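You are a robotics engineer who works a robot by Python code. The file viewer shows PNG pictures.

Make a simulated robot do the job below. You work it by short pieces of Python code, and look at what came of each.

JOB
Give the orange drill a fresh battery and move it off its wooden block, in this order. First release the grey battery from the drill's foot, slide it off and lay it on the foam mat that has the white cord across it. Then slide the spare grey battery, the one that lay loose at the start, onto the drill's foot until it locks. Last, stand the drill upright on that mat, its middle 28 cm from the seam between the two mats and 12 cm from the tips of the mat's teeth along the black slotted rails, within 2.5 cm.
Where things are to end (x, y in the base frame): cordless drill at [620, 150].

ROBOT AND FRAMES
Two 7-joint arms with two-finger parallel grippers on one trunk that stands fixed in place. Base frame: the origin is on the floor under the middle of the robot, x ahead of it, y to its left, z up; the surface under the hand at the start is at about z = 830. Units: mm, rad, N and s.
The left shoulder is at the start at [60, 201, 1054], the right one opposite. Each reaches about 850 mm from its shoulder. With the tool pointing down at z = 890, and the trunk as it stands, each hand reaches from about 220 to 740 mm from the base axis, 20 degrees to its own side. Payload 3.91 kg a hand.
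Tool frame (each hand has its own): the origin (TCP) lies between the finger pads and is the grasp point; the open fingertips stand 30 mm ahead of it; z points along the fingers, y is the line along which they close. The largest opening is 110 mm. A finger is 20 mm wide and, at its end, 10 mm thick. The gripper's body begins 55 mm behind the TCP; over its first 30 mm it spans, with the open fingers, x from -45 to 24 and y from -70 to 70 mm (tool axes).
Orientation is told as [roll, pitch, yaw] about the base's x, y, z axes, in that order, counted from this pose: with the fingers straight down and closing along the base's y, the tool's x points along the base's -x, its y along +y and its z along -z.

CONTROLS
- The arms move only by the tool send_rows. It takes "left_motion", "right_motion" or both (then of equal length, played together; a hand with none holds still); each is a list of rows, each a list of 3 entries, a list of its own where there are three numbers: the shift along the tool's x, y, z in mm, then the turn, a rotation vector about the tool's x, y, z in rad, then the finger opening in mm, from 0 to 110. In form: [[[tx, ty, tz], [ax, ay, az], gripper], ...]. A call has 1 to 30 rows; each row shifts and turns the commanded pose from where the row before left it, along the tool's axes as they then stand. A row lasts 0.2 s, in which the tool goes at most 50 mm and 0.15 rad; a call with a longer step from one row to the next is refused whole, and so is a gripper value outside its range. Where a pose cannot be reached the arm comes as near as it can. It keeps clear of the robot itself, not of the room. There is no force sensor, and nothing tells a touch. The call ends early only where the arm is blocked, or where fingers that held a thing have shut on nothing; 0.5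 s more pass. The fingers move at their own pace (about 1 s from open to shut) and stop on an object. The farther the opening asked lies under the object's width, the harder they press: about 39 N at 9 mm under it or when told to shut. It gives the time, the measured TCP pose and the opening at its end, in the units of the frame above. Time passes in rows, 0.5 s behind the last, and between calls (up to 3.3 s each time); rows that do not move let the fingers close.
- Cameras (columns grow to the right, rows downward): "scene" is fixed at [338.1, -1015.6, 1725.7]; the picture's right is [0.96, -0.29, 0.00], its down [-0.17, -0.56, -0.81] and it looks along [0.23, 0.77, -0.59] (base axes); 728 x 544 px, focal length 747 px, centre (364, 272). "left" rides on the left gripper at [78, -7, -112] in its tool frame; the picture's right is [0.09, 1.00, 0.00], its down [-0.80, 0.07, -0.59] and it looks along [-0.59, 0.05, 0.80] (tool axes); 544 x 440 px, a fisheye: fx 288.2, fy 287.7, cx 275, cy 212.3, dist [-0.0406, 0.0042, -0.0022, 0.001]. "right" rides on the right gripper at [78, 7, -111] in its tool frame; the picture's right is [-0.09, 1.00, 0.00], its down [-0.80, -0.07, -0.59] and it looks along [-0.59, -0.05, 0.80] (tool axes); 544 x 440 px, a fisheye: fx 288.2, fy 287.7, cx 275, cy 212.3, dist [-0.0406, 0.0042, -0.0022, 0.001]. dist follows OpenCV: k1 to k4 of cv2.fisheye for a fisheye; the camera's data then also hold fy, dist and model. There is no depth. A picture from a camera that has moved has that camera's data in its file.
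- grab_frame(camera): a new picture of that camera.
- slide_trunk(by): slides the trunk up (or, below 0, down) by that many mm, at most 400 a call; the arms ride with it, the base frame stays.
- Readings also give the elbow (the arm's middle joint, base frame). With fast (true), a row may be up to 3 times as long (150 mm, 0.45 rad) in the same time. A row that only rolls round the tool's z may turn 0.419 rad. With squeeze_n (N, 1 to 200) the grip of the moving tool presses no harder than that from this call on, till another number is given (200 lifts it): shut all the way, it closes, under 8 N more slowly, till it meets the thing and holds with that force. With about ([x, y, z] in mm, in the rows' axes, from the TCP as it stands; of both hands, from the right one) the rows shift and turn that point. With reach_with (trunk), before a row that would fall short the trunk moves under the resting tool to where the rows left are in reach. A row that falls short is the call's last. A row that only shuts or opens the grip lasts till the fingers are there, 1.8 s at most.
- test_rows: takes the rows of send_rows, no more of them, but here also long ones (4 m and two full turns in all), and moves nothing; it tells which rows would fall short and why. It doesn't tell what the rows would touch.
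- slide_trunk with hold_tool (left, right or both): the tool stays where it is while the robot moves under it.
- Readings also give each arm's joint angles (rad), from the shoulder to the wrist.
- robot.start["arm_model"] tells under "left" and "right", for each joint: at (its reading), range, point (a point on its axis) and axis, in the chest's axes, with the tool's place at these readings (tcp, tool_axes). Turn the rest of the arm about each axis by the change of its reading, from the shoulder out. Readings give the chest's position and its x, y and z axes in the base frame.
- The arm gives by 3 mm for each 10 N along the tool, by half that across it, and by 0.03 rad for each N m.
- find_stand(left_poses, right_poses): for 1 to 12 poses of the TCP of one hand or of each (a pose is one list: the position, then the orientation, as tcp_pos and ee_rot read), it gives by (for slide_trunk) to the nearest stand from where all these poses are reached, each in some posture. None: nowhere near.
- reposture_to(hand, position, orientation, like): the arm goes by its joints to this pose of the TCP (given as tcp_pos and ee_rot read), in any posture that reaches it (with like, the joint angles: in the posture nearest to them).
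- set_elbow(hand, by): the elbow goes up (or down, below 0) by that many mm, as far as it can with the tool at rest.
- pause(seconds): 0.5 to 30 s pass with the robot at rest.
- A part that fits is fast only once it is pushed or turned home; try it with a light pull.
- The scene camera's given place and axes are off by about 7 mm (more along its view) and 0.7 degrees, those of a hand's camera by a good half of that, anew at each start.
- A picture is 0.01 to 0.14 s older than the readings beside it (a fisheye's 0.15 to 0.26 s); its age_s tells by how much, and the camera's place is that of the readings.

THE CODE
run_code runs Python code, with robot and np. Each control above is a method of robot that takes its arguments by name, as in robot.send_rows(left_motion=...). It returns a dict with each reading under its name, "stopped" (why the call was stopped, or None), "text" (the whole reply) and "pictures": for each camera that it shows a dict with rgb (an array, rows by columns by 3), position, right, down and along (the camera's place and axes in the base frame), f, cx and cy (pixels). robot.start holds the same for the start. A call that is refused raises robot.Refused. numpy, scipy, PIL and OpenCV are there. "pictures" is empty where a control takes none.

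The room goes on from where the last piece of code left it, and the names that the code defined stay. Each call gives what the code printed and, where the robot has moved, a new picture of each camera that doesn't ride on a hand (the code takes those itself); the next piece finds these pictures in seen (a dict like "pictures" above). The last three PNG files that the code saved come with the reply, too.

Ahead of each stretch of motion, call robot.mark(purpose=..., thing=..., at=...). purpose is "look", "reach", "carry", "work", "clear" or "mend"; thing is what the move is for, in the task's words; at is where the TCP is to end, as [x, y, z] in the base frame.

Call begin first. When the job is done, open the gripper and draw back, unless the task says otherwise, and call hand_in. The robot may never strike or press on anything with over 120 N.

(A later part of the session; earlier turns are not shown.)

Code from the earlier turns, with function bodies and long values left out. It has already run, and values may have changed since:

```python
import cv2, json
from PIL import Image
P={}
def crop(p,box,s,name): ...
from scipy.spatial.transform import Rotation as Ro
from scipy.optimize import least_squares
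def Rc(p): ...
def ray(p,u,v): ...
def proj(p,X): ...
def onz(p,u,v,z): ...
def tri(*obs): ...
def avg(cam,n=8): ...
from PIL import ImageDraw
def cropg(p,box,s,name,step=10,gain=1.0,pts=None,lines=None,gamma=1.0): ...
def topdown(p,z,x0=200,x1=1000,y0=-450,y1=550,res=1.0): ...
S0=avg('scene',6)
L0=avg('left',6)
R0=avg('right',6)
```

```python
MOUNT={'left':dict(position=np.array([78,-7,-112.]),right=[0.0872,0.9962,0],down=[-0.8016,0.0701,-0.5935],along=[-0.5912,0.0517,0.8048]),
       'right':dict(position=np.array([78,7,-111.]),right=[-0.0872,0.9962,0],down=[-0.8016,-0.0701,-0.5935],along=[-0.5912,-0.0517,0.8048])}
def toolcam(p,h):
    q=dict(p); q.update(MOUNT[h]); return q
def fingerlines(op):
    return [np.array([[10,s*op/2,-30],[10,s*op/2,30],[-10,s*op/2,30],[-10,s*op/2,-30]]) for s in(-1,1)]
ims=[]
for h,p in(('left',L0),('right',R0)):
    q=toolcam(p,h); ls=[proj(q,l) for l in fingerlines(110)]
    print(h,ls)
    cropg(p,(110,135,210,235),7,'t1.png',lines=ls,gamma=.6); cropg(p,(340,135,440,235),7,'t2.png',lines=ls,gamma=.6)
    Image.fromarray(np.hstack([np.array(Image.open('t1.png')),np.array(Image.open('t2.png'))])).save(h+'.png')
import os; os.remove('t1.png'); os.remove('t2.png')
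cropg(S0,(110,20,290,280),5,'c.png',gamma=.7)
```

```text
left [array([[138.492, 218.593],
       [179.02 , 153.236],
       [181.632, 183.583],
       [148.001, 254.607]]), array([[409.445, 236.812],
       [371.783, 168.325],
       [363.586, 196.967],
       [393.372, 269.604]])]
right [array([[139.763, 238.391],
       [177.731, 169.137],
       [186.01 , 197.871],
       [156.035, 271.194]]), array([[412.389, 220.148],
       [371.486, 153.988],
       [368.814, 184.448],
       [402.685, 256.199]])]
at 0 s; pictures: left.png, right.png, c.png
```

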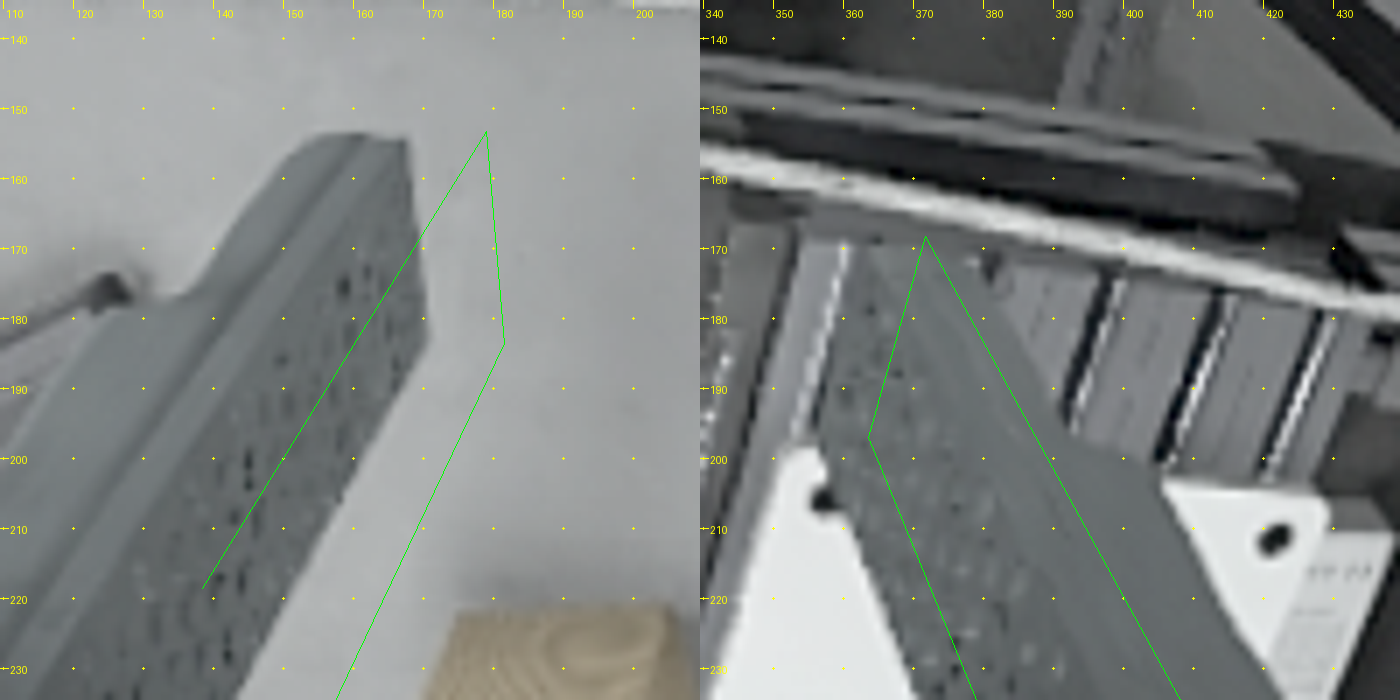

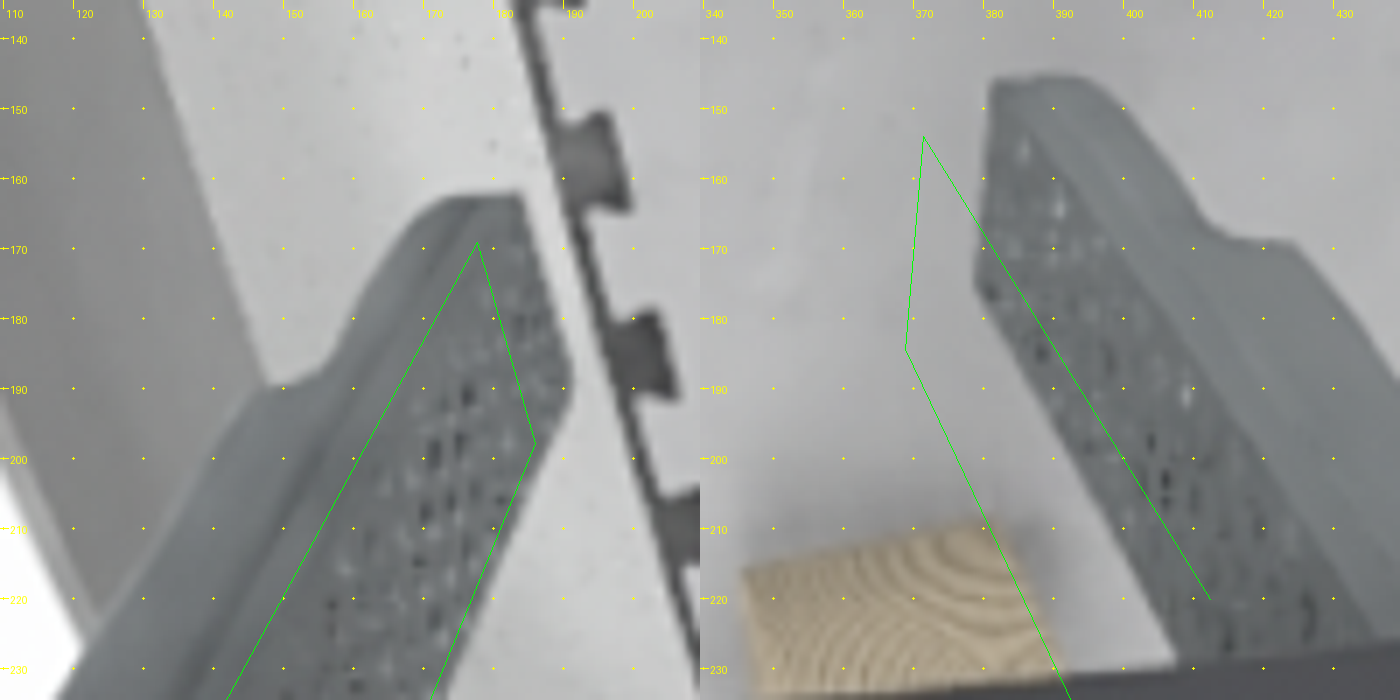

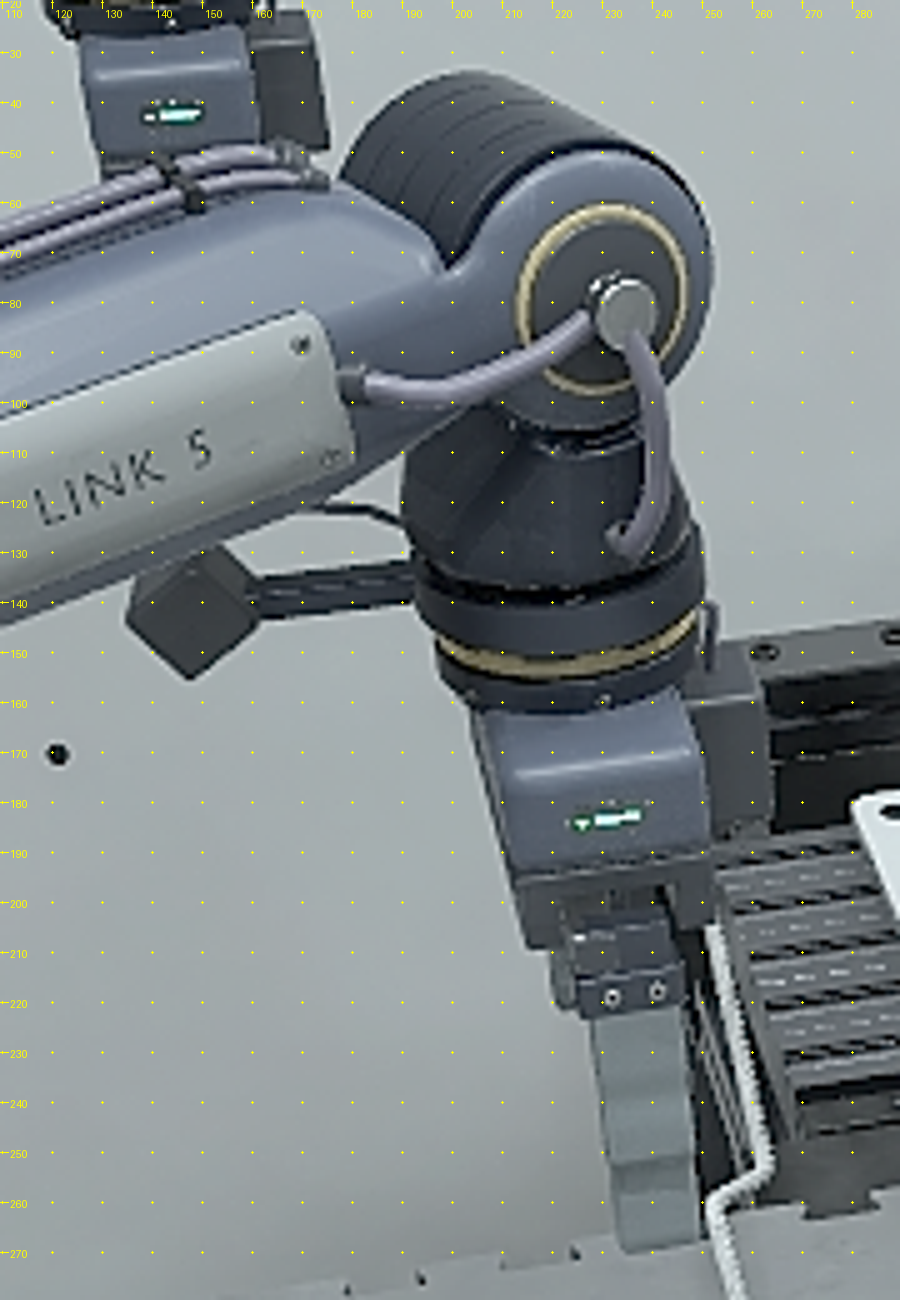

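```python
D0=np.diag([-1.,1,-1])
def rpy2R(e): return Ro.from_euler('xyz',e).as_matrix()@D0
def R2rpy(R): return Ro.from_matrix(R@D0).as_euler('xyz')
def mkT(R,p):
    T=np.eye(4);T[:3,:3]=R;T[:3,3]=p;return T
def v2T(v): return mkT(Ro.from_rotvec(v[3:6]).as_matrix(),v[:3])
def T2v(T): return np.r_[T[:3,3],Ro.from_matrix(T[:3,:3]).as_rotvec()]
inv=np.linalg.inv
def ap(T,X): return np.asarray(X,float)@T[:3,:3].T+T[:3,3]
def camT(p): return mkT(Rc(p),p['position'])
def withT(p,T):
    q=dict(p); q.update(position=T[:3,3],right=T[:3,0],down=T[:3,1],along=T[:3,2]); return q
TM={h:camT(MOUNT[h]) for h in MOUNT}
def readT(r,h): return mkT(rpy2R(r[h+'_ee_rot']),r[h+'_tcp_pos'])
AM=robot.start['arm_model']
def fk(h,q,full=False):
    m=AM[h];T=np.eye(4);pts=[]
    for i in range(7):
        a=np.array(m['axis'][i]);a=a/np.linalg.norm(a);p=np.array(m['point'][i])
        pts.append(ap(T,p))
        R=Ro.from_rotvec(a*(q[i]-m['at'][i])).as_matrix(); T=T@mkT(R,p-R@p)
    u,s,vt=np.linalg.svd(np.array(m['tool_axes']).T)
    T=T@mkT(u@vt,m['tcp'])
    return (T,np.array(pts)) if full else T
def chestT(r):
    u,s,vt=np.linalg.svd(np.array(r['chest axes']).T); return mkT(u@vt,r['chest position'])
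def fkT(r,h): return chestT(r)@fk(h,r[h+'_joint angles'])
for h,p in(('left',L0),('right',R0)):
    for T in (readT(robot.start,h),fkT(robot.start,h),camT(p)@inv(TM[h]),camT(P[h])@inv(TM[h])): print(h,T[:3,3],R2rpy(T[:3,:3]).round(4))
def td(p,X,Y): return proj(p,[200+X/1.3-.5,550-(Y/1.3-.5),830])[0]
PIC={'S0':(S0,'scene'),'L0':(L0,'left'),'R0':(R0,'right')}
OBS={} # name -> list of (pic,uv)
def add(name,**kw):
    for k,v in kw.items(): OBS.setdefault(name,[]).append((k,np.array(v,float)))
def addtd(name,s,l,r):
    for k,v in zip(('S0','L0','R0'),(s,l,r)):
        if v: add(name,**{k:td(PIC[k][0],*v)})
addtd('m_n1',(430,403),(430,385),(420,364));addtd('m_n2',(510.5,404),(511.5,385),(502,364))
addtd('m_n3',(591,404),(593,386),(583,364));addtd('m_n4',(671.5,405),(674,386),(664,364))
addtd('m_c',(99,382),(99,366),(88,346));addtd('m_c2',None,(95,1170),(96,1159))
addtd('m_A',(456,1167),(456,1158),(454,1138));addtd('m_B',(537,1168),(538,1159),(535,1137))
addtd('m_C',(618,1168),(619,1160),(615.5,1137));addtd('m_D',(699,1169),(701,1161),(696,1136))
addtd('m_b1',(673,804),(673,793),(668,770));addtd('m_b2',None,(661,686),(650,662))
addtd('h1',(549,212),(557,210),(542,172));addtd('h2',(800,213),None,(798,171));addtd('h3',(745,171),(755,165),(741,128));addtd('h4',(595,170),None,(589,128))
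addtd('screw',(488,350),(485,313),(475,301))
add('h5',S0=(288.2,181.5),L0=(421.6,211.5))
add('latch',S0=(408,402),R0=(261,202));add('btn',S0=(418,411.3),R0=(251.3,206))
add('rc1',S0=(395,405.5),R0=(259,192.5));add('rc2',S0=(413.5,393.5),R0=(270,206.5))
add('lab',S0=(389.5,420),R0=(253.2,182.7))
add('bt1',S0=(416,304),L0=(165.5,243.3));add('bt2',S0=(394,278),L0=(198.7,242.5))
TOOLOBS={'left':[((10,-55,30),(167.6,154.3)),((-10,-55,30),(170.7,184)),((-10,55,30),(356,198))],
 'right':[((10,-55,30),(184,162)),((-10,-55,30),(191.7,190.5)),((10,55,30),(381,145.7)),((-10,55,30),(378.7,175.5))]}
SCR={'left':[(199,515),(329,534),(713,561),(842,559),(291,854),None],'right':[(244,535),(372,534),(767,508),(903,490),(343,855),(736,850)]}
TP={'L0':None,'R0':None}
def meanT(Ts):
    return mkT(Ro.from_matrix([T[:3,:3] for T in Ts]).mean().as_matrix(),np.mean([T[:3,3] for T in Ts],0))
TP['L0']=meanT([readT(robot.start,'left'),fkT(robot.start,'left'),camT(L0)@inv(TM['left'])])
TP['R0']=meanT([readT(robot.start,'right'),fkT(robot.start,'right'),camT(R0)@inv(TM['right'])])
def BA(verbose=True):
    global CAL,PT,CAM
    names=[n for n in OBS if len(OBS[n])>1]; hp=[k for k in PIC if PIC[k][1]!='scene']
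    X0=[tri(*[(PIC[k][0],*uv) for k,uv in OBS[n]])[0] for n in names]
    x0=np.r_[np.zeros(18),830,[23,-62,40,60,24,-105,20],np.zeros(6*len(hp)),np.ravel(X0)]
    def unpack(x):
        cal={'scene':camT(S0)@v2T(x[:6]),'left':TM['left']@v2T(x[6:12]),'right':TM['right']@v2T(x[12:18])}
        cams={}
        for k,(p,h) in PIC.items():
            if h=='scene': cams[k]=withT(p,cal[h])
            else:
                i=hp.index(k); cams[k]=withT(p,TP[k]@v2T(x[26+6*i:32+6*i])@cal[h])
        return cal,cams,x[26+6*len(hp):].reshape(-1,3)
    def res(x,rep=False):
        cal,cams,X=unpack(x); r=[x[:6]/[7,7,10,.012,.012,.012],x[6:12]/[4,4,5,.008,.008,.008],x[12:18]/[4,4,5,.008,.008,.008],[(x[18]-830)/3,(x[19]-23)/1.5,(x[23]-24)/3]]
        for i in range(len(hp)): r.append(x[26+6*i:32+6*i]/[1,1,1,.003,.003,.003])
        for n,Xi in zip(names,X):
            for k,uv in OBS[n]:
                e=proj(cams[k],Xi)[0]-uv; r.append(e/.5)
                if rep and np.abs(e).max()>.9: print(n,k,e)
            if n.startswith('m_'): r.append([(Xi[2]-x[18])/.3])
            if n=='m_c': r.append([(Xi[1]-270)/4])
        for h in TOOLOBS:
            q=withT(L0,cal[h])
            for Xt,uv in TOOLOBS[h]:
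                e=proj(q,Xt)[0]-uv; r.append(e/.8)
                if rep: print(h,e)
            xs,zs,a,b,x2,z2,c=x[19:26]
            for Xt,uv in zip([(xs,-b,zs),(xs,-a,zs),(xs,a,zs),(xs,b,zs),(x2,-c,z2),(x2,c,z2)],SCR[h]):
                if uv:
                    e=proj(q,Xt)[0]-(np.array(uv)/2-.25); r.append(e/.7)
                    if rep: print(h,'scr',e)
        return np.concatenate(r)
    s=least_squares(res,x0,x_scale='jac'); res(s.x,verbose)
    CAL,CAM,X=unpack(s.x); PT=dict(zip(names,X))
    print('cost',s.cost,'n',len(s.fun)-len(x0)); print(s.x[:18].reshape(3,6),s.x[18:26],s.x[26:26+6*len(hp)].reshape(-1,6))
    return s
s=BA()
for n in PT: print(n,PT[n])
```

```text
left [ 340.3  162.1 1271.2] [-0.001  0.001  0.002]
left [ 339.266  162.6   1269.92 ] [ 0.001 -0.     0.001]
left [ 338.089  163.299 1268.698] [-0.    -0.     0.002]
left [ 338.089  163.299 1268.698] [-0.    -0.     0.002]
right [ 412.4 -168.8 1202. ] [0.    0.004 0.   ]
right [ 411.104 -168.854 1203.015] [ 0.     0.    -0.001]
right [ 412.722 -168.063 1203.336] [0.001 0.001 0.   ]
right [ 412.722 -168.063 1203.336] [0.001 0.001 0.   ]
left [1.291 0.184]
left [1.702 1.107]
left [2.109 0.072]
left scr [-1.997 -1.009]
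left scr [-3.552 -1.06 ]
left scr [-2.416 -0.929]
left scr [-0.349 -0.337]
left scr [2.34  0.974]
right [-0.181 -0.657]
right [0.649 0.494]
right [ 0.52  -1.253]
right [0.255 0.298]
right scr [0.515 0.811]
right scr [-0.256  0.938]
right scr [-1.289  0.553]
right scr [-1.119  0.491]
right scr [-0.508 -2.083]
right scr [1.645 1.183]
cost 113.29734849666596 n 95
[[ 0.988  6.66  13.423  0.009 -0.003  0.005]
 [ 8.137  0.652  3.844  0.01  -0.019  0.001]
 [-2.414  3.429  3.984 -0.005 -0.016  0.008]] [ 829.936   19.68   -59.677   26.153   47.66    42.289 -105.502   10.457] [[-1.738  0.634  0.482 -0.008 -0.004 -0.006]
 [ 1.766 -0.747 -0.676  0.001  0.004  0.001]]
m_n1 [530.766 254.416 829.894]
m_n2 [592.861 253.651 829.881]
m_n3 [654.605 252.63  829.908]
m_n4 [716.318 251.853 829.89 ]
m_c [277.57  271.421 829.955]
m_c2 [ 272.258 -348.933  829.907]
m_A [ 549.002 -337.843  829.969]
m_B [ 611.106 -338.466  829.951]
m_C [ 672.807 -339.005  830.   ]
m_D [ 734.709 -339.628  829.977]
m_b1 [715.876 -58.081 829.933]
m_b2 [704.525  24.697 829.964]
h1 [618.508 382.079 842.511]
h2 [809.402 382.574 840.66 ]
h3 [767.761 415.293 840.374]
h4 [653.912 415.624 841.382]
screw [578.921 312.43  818.008]
h5 [617.877 560.39  844.584]
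latch [ 642.974 -227.819  860.894]
btn [ 652.376 -248.311  857.78 ]
rc1 [ 621.171 -228.771  860.751]
rc2 [ 657.43  -211.875  859.37 ]
lab [ 608.983 -239.34   842.946]
bt1 [715.778 -58.748 912.731]
bt2 [703.364  24.259 912.915]
at 0 s; pictures: none, as the robot has not moved
```

```python
SCR={'left':[(199,515),(329,534),(713,561),(842,559),None,None],'right':[(244,535),(372,534),(767,508),(903,490),None,None]}
s=BA()
S=CAM['S0']
for n in PT: print(n,PT[n])
zb=(PT['bt1'][2]+PT['bt2'][2])/2
print([onz(S,*uv,zb) for uv in [(416,304),(394,278),(511,275),(486,252.5)]])
print('batt',onz(S,421.3,285,zb),onz(S,478.7,290.5,zb))
print('seam',[onz(S,*td(S0,*uv),830) for uv in[(897,790),(916,830),(897,1110),(916,1150)]])
R_=CAM['R0']
for n,a,b in [('top rear near',(358,388),(288.5,168)),('top front near',(401,421.5),(243,192.5)),('top front far',(431,400),(262,216.5)),('top rear far',(387,368.5),(305.5,195.5)),('bot rear near',(357.5,398.5),(288,162)),('bot front near',(401,433),(244,185.5))]:
    print(n,tri((S,*a),(R_,*b)))
cropg(S0,(412,235,492,300),14,'a.png',gamma=.7)
```

```text
left [ 0.314 -0.556]
left [0.332 0.318]
left [-0.231  0.175]
left scr [-0.151  0.07 ]
left scr [0.002 0.144]
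left scr [ 0.018 -0.33 ]
left scr [0.001 0.107]
right [-0.186 -0.805]
right [0.402 0.408]
right [ 0.204 -0.41 ]
right [-0.28   0.992]
right scr [-0.076 -0.062]
right scr [0.07  0.118]
right scr [ 0.06  -0.082]
right scr [-0.198  0.047]
cost 18.54796072232641 n 89
[[ 3.462  5.542 12.588  0.01  -0.005 -0.002]
 [ 5.574 -0.341  2.788  0.003  0.002 -0.003]
 [-3.569  3.55   3.67  -0.004 -0.008  0.004]] [   829.005     23.012    -62.631     24.806     45.227     24.
  34083.827 -43092.255] [[-0.419 -0.19  -0.279  0.001  0.001 -0.   ]
 [ 0.497 -0.048  0.003  0.001 -0.    -0.   ]]
m_n1 [530.362 259.323 828.978]
m_n2 [592.823 259.238 828.969]
m_n3 [654.963 258.892 828.999]
m_n4 [717.095 258.791 828.984]
m_c [275.894 273.586 829.035]
m_c2 [ 275.99  -347.512  828.965]
m_A [ 552.407 -334.517  829.004]
m_B [ 614.743 -334.629  828.989]
m_C [ 676.715 -334.668  829.042]
m_D [ 738.935 -334.793  829.022]
m_b1 [718.321 -52.715 829.029]
m_b2 [706.557  30.031 829.032]
h1 [617.761 388.744 841.874]
h2 [809.9   391.444 840.136]
h3 [767.768 423.731 840.011]
h4 [653.642 424.472 839.75 ]
screw [578.397 318.183 817.265]
h5 [616.663 569.909 842.784]
latch [ 645.603 -223.966  860.656]
btn [ 655.208 -244.382  857.465]
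rc1 [ 623.728 -225.098  860.492]
rc2 [ 660.009 -207.888  859.18 ]
lab [ 611.675 -235.718  842.531]
bt1 [717.59  -53.614 912.806]
bt2 [704.545  29.309 913.206]
[array([717.989, -53.391, 913.006]), array([705.458,  30.417, 913.006]), array([913.621, -21.733, 913.006]), array([899.889,  58.981, 913.006])]
batt [745.775  -3.877 913.006] [838.024 -48.425 913.006]
seam [array([889.844, -41.675, 830.   ]), array([904.407, -72.617, 830.   ]), array([ 889.599, -289.353,  830.   ]), array([ 904.122, -320.128,  830.   ])]
top rear near (array([ 579.917, -166.628,  855.632]), [0.4, 0.4])
top front near (array([ 623.377, -255.902,  856.145]), [0.1, 0.1])
top front far (array([ 683.289, -226.827,  856.837]), [0.5, 0.5])
top rear far (array([ 638.728, -138.911,  858.855]), [0.4, 0.4])
bot rear near (array([ 579.094, -166.752,  832.424]), [0.1, 0.1])
bot front near (array([ 623.691, -256.399,  830.511]), [0.4, 0.4])
at 0 s; pictures: a.png
```

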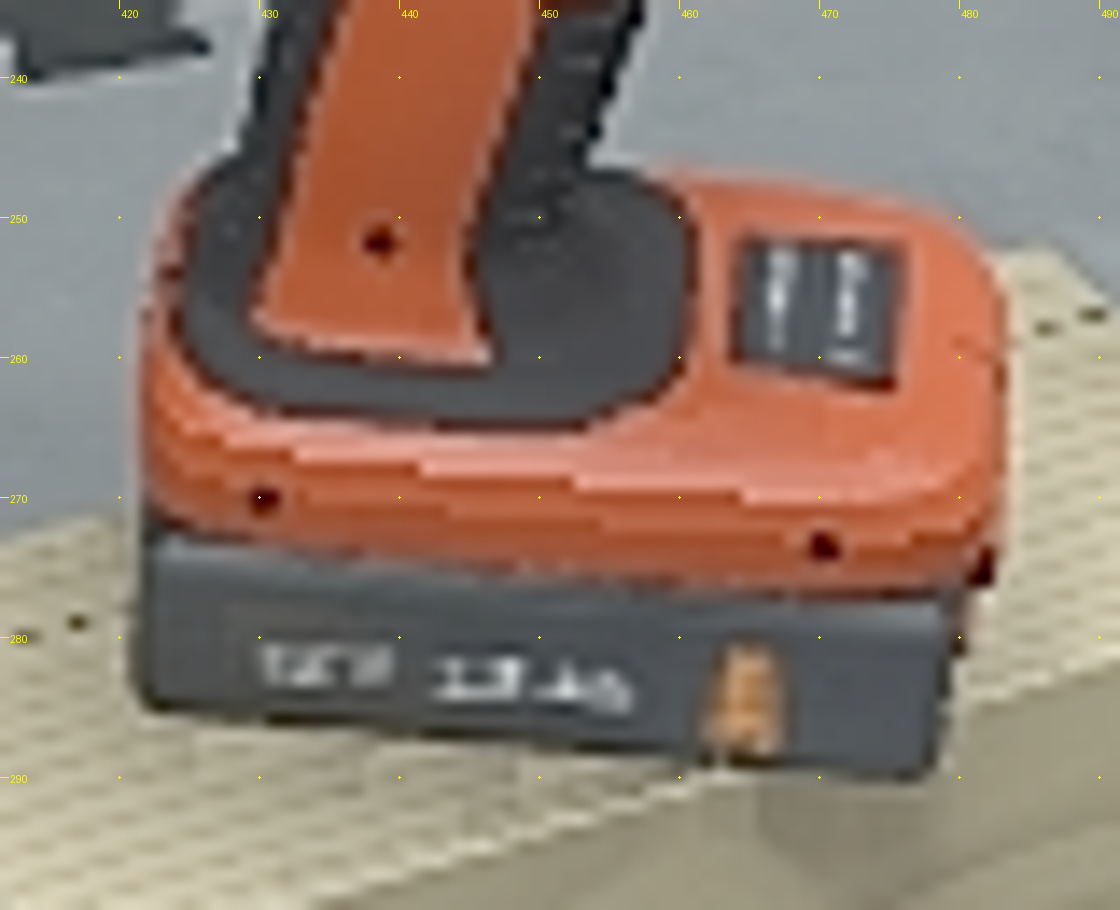

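```python
def Rz(a): return Ro.from_euler('z',a,degrees=True).as_matrix()
def Ry(a): return Ro.from_euler('y',a,degrees=True).as_matrix()
def Rx(a): return Ro.from_euler('x',a,degrees=True).as_matrix()
TD0=mkT(Rz(-25.8),[806.5,4.0,913.5])
def onplane(p,uv,T,ax,val):
    o,d=ray(p,*uv); Ti=inv(T); o=ap(Ti,o); d=Ti[:3,:3]@d; return o+d*(val-o[ax])/d[ax]
for n,uv,y in [('chuck tip',(523.5,202.5),0),('chuck mid',(502,202),0),('ring',(470,200),0),('head rear',(410.3,197),0),('switch top',(452,181),0),('fwd/rev',(452.5,219.7),-18),('screw up',(444,225),-15),('screw low',(438.7,251.8),-15),
  ('trigger front',(468,224),0),('trigger back',(458,224),-8),('guard tip',(465.5,232),-8),('guard root',(450,234),-15),('handle back low',(428.5,245),0),('handle back up',(434,222),0),('handle front low',(453.5,246),0),('handle front up',(457.5,234),0),
  ('foot front',(483.5,260),0),('foot rear',(422,256),0),('label',(469.5,256.5),0),('foot screw1',(430.3,270),-33),('foot screw2',(470.3,273.5),-33),('batt top',(450,275.5),-33),('foot top edge',(450,267.5),-30),('foot far edge',(470,247.5),30),('btn',(482.5,275),-20),('btn',(480.5,281),-20),('side stripe',(438,193.5),-25)]:
    print(n,onplane(S,uv,TD0,1,y))
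def boxlines(x0,x1,y0,y1,z0,z1):
    L=[]
    for z in(z0,z1): L.append(np.array([[x0,y0,z],[x1,y0,z],[x1,y1,z],[x0,y1,z],[x0,y0,z]]))
    for x in(x0,x1):
        for y in(y0,y1): L.append(np.array([[x,y,z0],[x,y,z1]]))
    return L
def dens(l,n=8): return np.vstack([np.linspace(a,b,n) for a,b in zip(l[:-1],l[1:])])
def plines(p,T,L): return [proj(p,ap(T,dens(l))) for l in L]
BAT=boxlines(-50,50,-34,34,0,27)+boxlines(-50,26,-20,20,27,31)[1:2]+boxlines(50,55,-19,19,12,26)
TB0=mkT(Rz(-63.8),[631.3,-197,830])
cropg(S,(350,360,440,440),12,'a.png',gamma=.8,lines=plines(S,TB0,BAT))
cropg(R_,(235,153,315,225),13,'b.png',gamma=.8,lines=plines(R_,TB0,BAT))
cropg(S,(412,235,492,300),14,'c.png',gamma=.7,lines=plines(S,TD0,BAT))
```

```text
chuck tip [109.883   0.    166.205]
chuck mid [ 74.52    0.    163.872]
ring [ 21.05    0.    162.788]
head rear [-80.442   0.    159.297]
switch top [-11.593   0.    196.33 ]
fwd/rev [ -5.232 -18.    132.059]
screw up [-19.085 -15.    118.206]
screw low [-25.025 -15.     61.985]
trigger front [ 21.443   0.    115.051]
trigger back [  4.463  -8.    118.274]
guard tip [ 18.465  -8.    103.386]
guard root [ -7.672 -15.    101.022]
handle back low [-44.582   0.     64.48 ]
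handle back up [-37.35    0.    113.282]
handle front low [-0.331  0.    67.056]
handle front up [ 4.908  0.    92.82 ]
foot front [54.579  0.    42.997]
foot rear [-55.114   0.     39.59 ]
label [29.403  0.    47.783]
foot screw1 [-36.806 -33.     33.878]
foot screw2 [ 33.506 -33.     34.369]
batt top [ -1.518 -33.     25.972]
foot top edge [ -2.712 -30.     41.067]
foot far edge [28.865 30.    47.235]
btn [ 55.195 -20.     24.376]
btn [ 52.864 -20.     10.902]
side stripe [-32.272 -25.    184.545]
at 0 s; pictures: a.png, b.png, c.png
```

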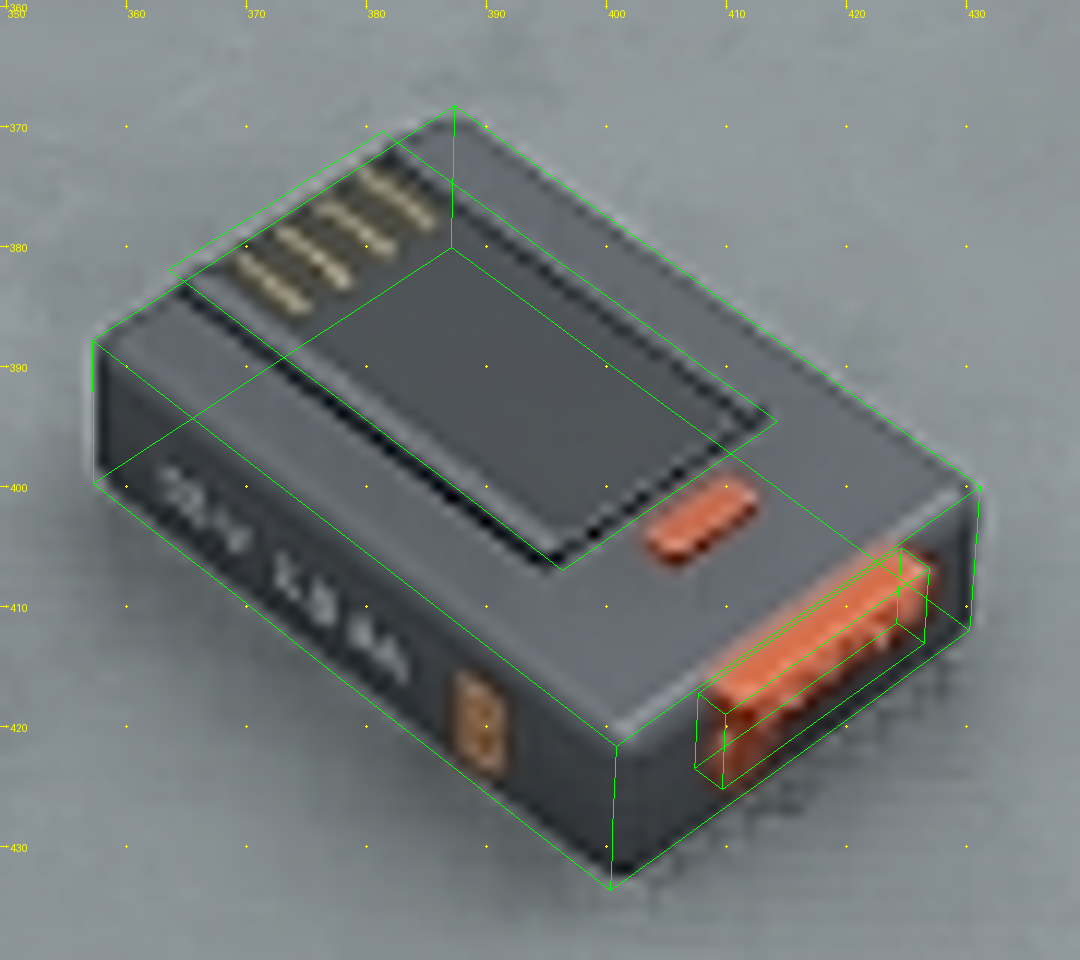

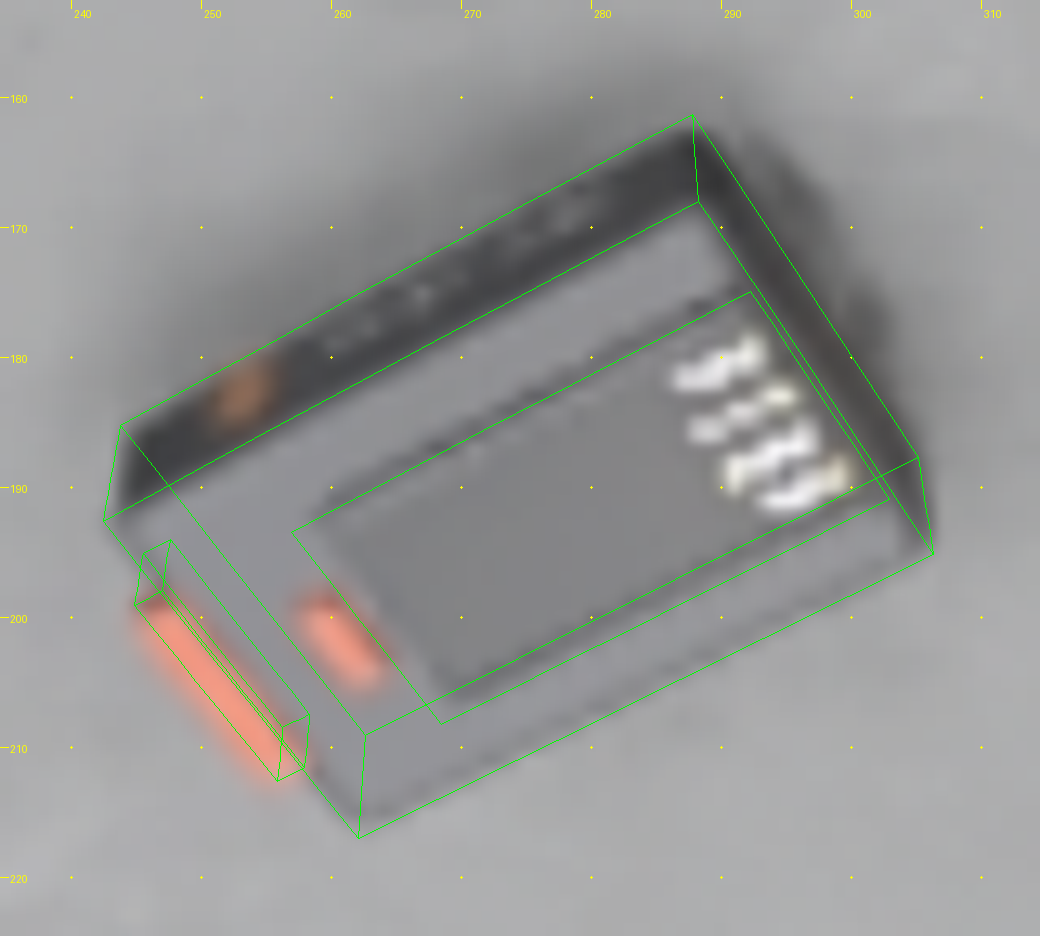

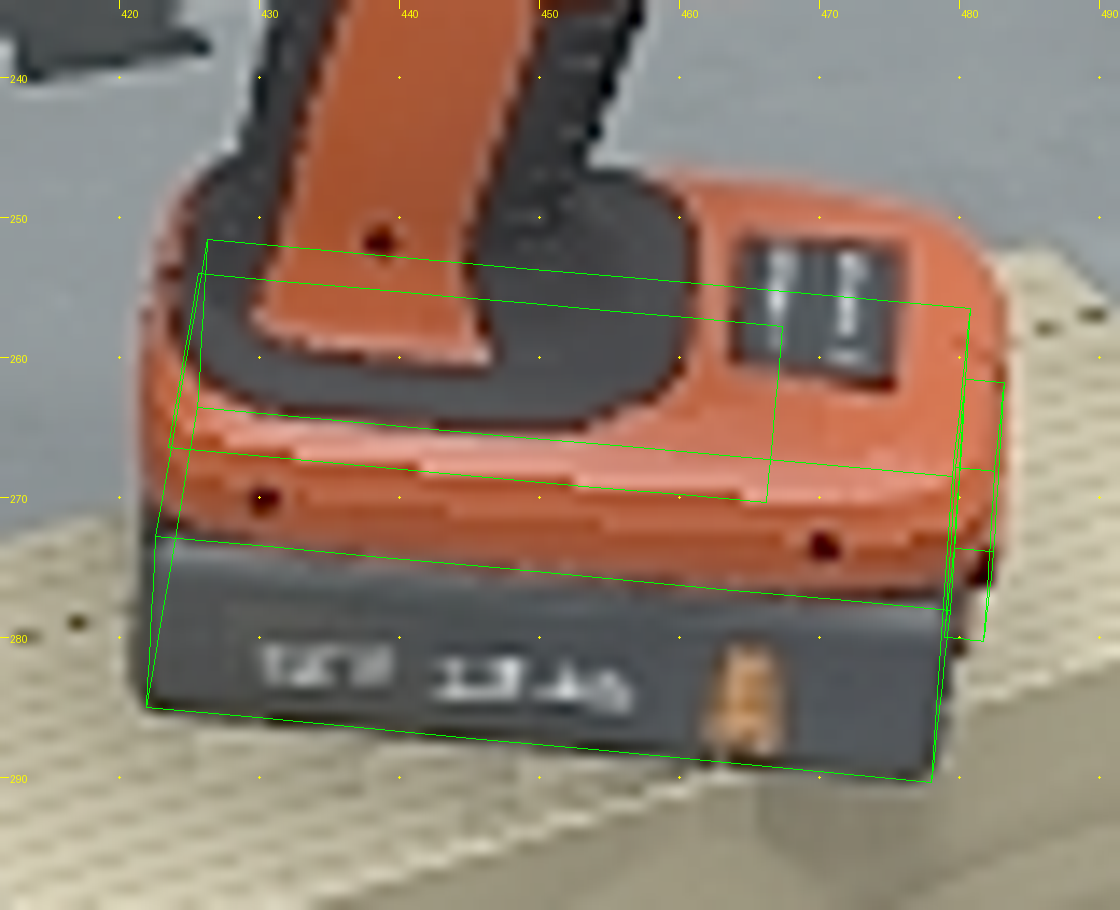

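```python
TR0=TP['R0'];TL0=TP['L0']
for n,uv,y in [('box low',(263,184),-19),('box top',(261,158.5),-19),('box top far',(258,147),19),('body low',(251,190),-50),('plate low',(252,205),-50),('cam a',(147.5,155.5),-5),('cam b',(134.5,142),-5),('cam c',(162,143),-5),('ring l',(192,135),0),('ring r',(250,130),0),('tip',(234,270),-60),('tip',(249,268.5),-60)]:
    print(n,onplane(S,uv,TR0,1,y))
def ik(h,T,q0,chest=None):
    C=chestT(robot.start) if chest is None else chest
    Tc=inv(C)@T; lo,hi=np.array(AM[h]['range']).T
    def r(q):
        E=T2v(inv(Tc)@fk(h,q)); return np.r_[E[:3],E[3:]*200,(q-q0)*0.5]
    s=least_squares(r,np.clip(q0,lo+1e-3,hi-1e-3),bounds=(lo,hi)); return s.x,np.linalg.norm(s.fun[:6]),ap(C,fk(h,s.x,True)[1][3])
def interp(A,B,t):
    return mkT(A[:3,:3]@Ro.from_rotvec(t*Ro.from_matrix(A[:3,:3].T@B[:3,:3]).as_rotvec()).as_matrix(),A[:3,3]*(1-t)+B[:3,3]*t)
def follow(h,Ts,q0,chest=None):
    q=np.array(q0)
    for A,B in zip(Ts[:-1],Ts[1:]):
        for t in np.linspace(0,1,7)[1:]: q,e,el=ik(h,interp(A,B,t),q,chest)
        print(h,B[:3,3].round(),q.round(2),round(e,1),el.round())
def longrows(Ts,op=110): 
    return [[T2v(inv(A)@B)[:3].tolist(),T2v(inv(A)@B)[3:].tolist(),op] for A,B in zip(Ts[:-1],Ts[1:])]
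def toolR(az,pitch): # camera on the lower side
    return Rz(az)@Ry(-(90-pitch))@D0
def tr(x=0,y=0,z=0): return mkT(np.eye(3),[x,y,z])
GL=mkT(toolR(0,17),[-33,0,81])
TDrem=mkT(Rz(-30)@Rx(-95),[570,-30,1040])
print(TDrem[:3,2])
TDins=mkT(Rz(-90),[590,60,831]); TDend=mkT(Rz(-80),[620,150,830])
Ls=[TL0,TD0@GL@tr(z=-90),TD0@GL,tr(z=40)@TD0@GL,TDrem@GL,tr(z=30)@TDins@GL,TDins@GL,TDend@GL,TDend@GL@tr(z=-100)]
follow('left',Ls,robot.start['left_joint angles'])
print(robot.test_rows(left_motion=longrows(Ls))['text'])
GU=mkT(np.array([[0,1,0],[-1,0,0],[0,0,1.]]).T,[1,0,-7]); print((TDrem@GU)[:3,:3])
G1=mkT(toolR(180,72),[32,0,36]); G2=mkT(toolR(180,42),[60,0,29])
Rs=[TR0,TDrem@GU@tr(z=-70),TDrem@GU,TDrem@tr(x=110)@GU,TDrem@tr(x=110,z=-40)@GU,mkT(toolR(0,90),[523,-240,868]),mkT(toolR(0,90),[523,-240,930]),mkT(toolR(60,90),[600,-230,930]),TB0@G1,TDins@tr(x=115)@G1,TDins@tr(x=115)@G2,TDins@G2]
follow('right',Rs,robot.start['right_joint angles'])
print(robot.test_rows(right_motion=longrows(Rs))['text'])
```

```text
box low [-41.699 -19.    -59.217]
box top [-42.035 -19.    -94.364]
box top far [-44.698  19.    -91.524]
body low [-22.541 -50.    -70.444]
plate low [-21.931 -50.    -49.791]
cam a [  89.25    -5.    -110.322]
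cam b [ 100.839   -5.    -129.304]
cam c [  70.422   -5.    -123.88 ]
ring l [  34.683    0.    -127.084]
ring r [ -34.384    0.    -124.485]
tip [  9.869 -60.     33.782]
tip [ -8.975 -60.     35.241]
[ 0.498  0.863 -0.087]
left [ 699.   56. 1021.] [-0.26  0.84 -0.17  1.54 -0.54 -0.44  0.19] 0.0 [ 303.  219. 1288.]
left [777.  18. 994.] [-0.21  1.09 -0.07  1.13 -0.64 -0.28  0.27] 0.0 [ 354.  197. 1221.]
left [ 777.   18. 1034.] [-0.2   1.03 -0.01  1.12 -0.7  -0.19  0.3 ] 0.0 [ 344.  209. 1238.]
left [ 582.   56. 1033.] [ 0.82  1.19  1.15  1.88 -0.89 -0.29  1.05] 0.0 [ 274.  461. 1094.]
left [590.  93. 942.] [ 0.73  1.76  1.81  1.18 -0.99  1.34 -1.2 ] 0.0 [307. 388. 917.]
left [590.  93. 912.] [ 0.75  1.81  1.79  1.16 -1.01  1.34 -1.26] 0.0 [301. 384. 903.]
left [614. 182. 911.] [ 0.86  1.76  1.84  1.1  -1.01  1.35 -1.28] 0.0 [277. 415. 908.]
left [598. 277. 940.] [ 0.94  1.66  1.91  0.98 -0.93  1.54 -1.34] 0.0 [260. 447. 933.]
every row is in reach
[[-0.044 -0.866  0.498]
 [-0.075  0.5    0.863]
 [-0.996  0.    -0.087]]
right [ 533.  -97. 1047.] [ 0.25  0.58  0.09  1.9   1.61  0.98 -2.61] 0.0 [ 241. -341. 1303.]
right [ 567.  -37. 1041.] [ 0.13  0.71  0.15  1.8   1.72  0.86 -2.66] 0.0 [ 278. -317. 1285.]
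right [ 663.  -92. 1041.] [ 0.16  0.87  0.06  1.36  1.47  0.96 -2.31] 0.0 [ 315. -314. 1245.]
right [ 643. -126. 1044.] [ 0.22  0.8   0.04  1.43  1.45  1.03 -2.31] 0.0 [ 298. -330. 1256.]
right [ 523. -240.  868.] [-0.55  1.05 -1.02  1.55  0.63  0.91 -0.53] 0.0 [ 310. -116. 1265.]
right [ 523. -240.  930.] [-0.63  0.96 -1.11  1.52  0.56  1.04 -0.48] 0.0 [ 284. -116. 1292.]
right [ 600. -230.  930.] [-0.4   1.01 -0.84  1.14  0.36  1.16 -1.3 ] 0.0 [ 324. -157. 1261.]
right [ 645. -226.  866.] [-0.02  1.25 -0.48  0.62  0.37  1.45 -2.25] 0.0 [ 381. -232. 1156.]
right [590. -87. 867.] [-0.38  1.07 -0.53  1.22  0.52  0.98 -1.78] 0.0 [ 336. -153. 1243.]
right [ 590. -115.  860.] [ 0.02  1.07 -0.25  1.2   0.8   1.13 -2.16] 0.0 [ 357. -262. 1204.]
right [590.   0. 860.] [-0.16  1.14 -0.2   1.21  0.85  0.97 -2.05] 0.0 [ 363. -204. 1204.]
every row is in reach
at 0 s; pictures: scene
```

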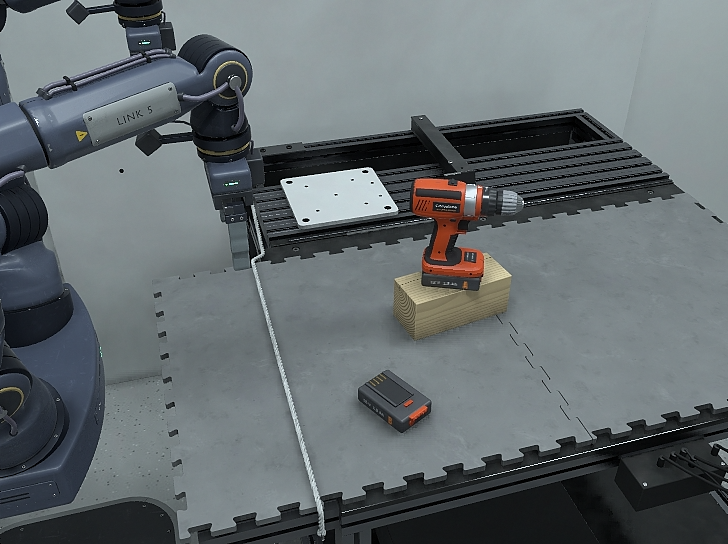

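```python
from scipy.interpolate import CubicSpline, PchipInterpolator
from scipy.ndimage import gaussian_filter1d
CMD={'left':mkT(D0,[339.0,162.6,1269.8]),'right':mkT(D0,[412.2,-168.6,1202.8])}
OP={'left':110.,'right':110.}
LAST=robot.start
def path(Ts,vmax=40,wmax=.125,blend=0.08,n=None):
    # dense polyline, rounded corners, eased speed
    d=[max(np.linalg.norm(B[:3,3]-A[:3,3])/vmax,np.linalg.norm(T2v(inv(A)@B)[3:])/wmax,1e-6) for A,B in zip(Ts[:-1],Ts[1:])]
    c=np.r_[0,np.cumsum(d)]; tot=c[-1]
    def raw(s):
        s=np.clip(s,0,tot); i=min(np.searchsorted(c,s,side='right')-1,len(d)-1); return interp(Ts[i],Ts[i+1],(s-c[i])/d[i])
    def at(s):
        w=min(blend*tot,s,tot-s) if len(Ts)>2 else 0
        return raw(s) if w<1e-6 else meanT([raw(s+k*w) for k in np.linspace(-1,1,9)])
    if n is None: n=int(np.ceil(tot+min(2.0,tot)))
    k=np.arange(n)+.5; v=np.minimum(1,np.minimum(k,n-k)/2.0); u=np.cumsum(v)/v.sum()
    return [at(x*tot) for x in u]
def mkrows(h,Ps,op):
    ops=np.full(len(Ps),OP[h]) if op is None else (np.full(len(Ps),op) if np.isscalar(op) else op)
    rows=[];A=CMD[h]
    for B,o in zip(Ps,ops):
        v=T2v(inv(A)@B); rows.append([v[:3].tolist(),v[3:].tolist(),float(o)]);A=B
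    return rows
def report(r):
    for h in CMD:
        e1=T2v(inv(CMD[h])@readT(r,h)); e2=T2v(inv(CMD[h])@fkT(r,h)); R=CMD[h][:3,:3]
        print(h,'cmd',CMD[h][:3,3].round(1),'read-cmd',(R@e1[:3]).round(1),(R@e1[3:]).round(3),'fk-cmd',(R@e2[:3]).round(1),(R@e2[3:]).round(3),'op',r[h+'_opening'],'\n   q',r[h+'_joint angles'],'elbow',r[h+'_elbow'])
    print('t',r['time'],'stopped',r['stopped'],'chest',r['chest position'])
def go(left=None,right=None,lop=None,rop=None,test=False,n=None,extra={},**kw):
    global LAST
    W={h:w for h,w in(('left',left),('right',right)) if w is not None}; ops={'left':lop,'right':rop}
    n=n or max(len(path([CMD[h]]+w,**kw)) for h,w in W.items())
    Ps={h:path([CMD[h]]+w,n=n,**kw) for h,w in W.items()}
    args={h+'_motion':mkrows(h,Ps[h],ops[h]) for h in W}
    t=robot.test_rows(**args)['text']
    if test or 'every row is in reach' not in t: print('TEST',n,t); return Ps
    r=robot.send_rows(**args,**extra); LAST=r
    for h in W: CMD[h]=Ps[h][-1]; OP[h]=args[h+'_motion'][-1][2]
    report(r)
    if r['stopped']: print(r['text'])
    return r
def snap(h,name,n=4):
    p=avg(h,n)
    if h=='scene': q=withT(p,CAL['scene'])
    else:
        TP[name]=meanT([readT(LAST,h),fkT(LAST,h),fkT(LAST,h),camT(p)@inv(TM[h])]); q=withT(p,TP[name]@CAL[h])
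    q['tool']={k:meanT([readT(LAST,k),fkT(LAST,k),fkT(LAST,k)]) for k in CMD}; q['cmd']=dict(CMD); q['hand']=h; q['r']=LAST
    if h!='scene': q['tool'][h]=TP[name]
    IM[name]=q; return q
IM={}
GL=mkT(toolR(0,15),[-37,0,81])
Tpre=TD0@GL@tr(z=-85)
robot.mark(purpose='reach',thing='orange drill',at=(TD0@GL)[:3,3].tolist())
r=go(left=[Tpre@tr(z=-60),Tpre])
L1=snap('left','L1'); S1=snap('scene','S1')
cropg(L1,(0,0,544,440),2.2,'a.png',step=50,gamma=.8)
cropg(L1,(170,60,370,260),6,'b.png',gamma=.8,lines=plines(L1,TD0,BAT))
```

```text
left cmd [ 699.3   55.8 1016.5] read-cmd [ 2.2 -1.2  0.3] [0.    0.001 0.001] fk-cmd [ 1.4 -0.4  3.5] [ 0.    -0.003 -0.002] op 109.8 
   q [-0.333, 0.867, -0.3, 1.546, -0.557, -0.536, 0.286] elbow [301.0, 196.2, 1288.9]
right cmd [ 412.2 -168.6 1202.8] read-cmd [ 0.1 -0.7 -0.9] [0.    0.004 0.   ] fk-cmd [-1.8 -0.5  1.1] [-0.     0.003  0.002] op 110.0 
   q [-0.504, 0.208, -0.117, 1.393, -0.3, 1.676, 0.375] elbow [120.8, -278.2, 1374.6]
t 4.0 stopped None chest [2.3, -0.0, 1054.7]
at 4 s; pictures: scene, a.png, b.png
```

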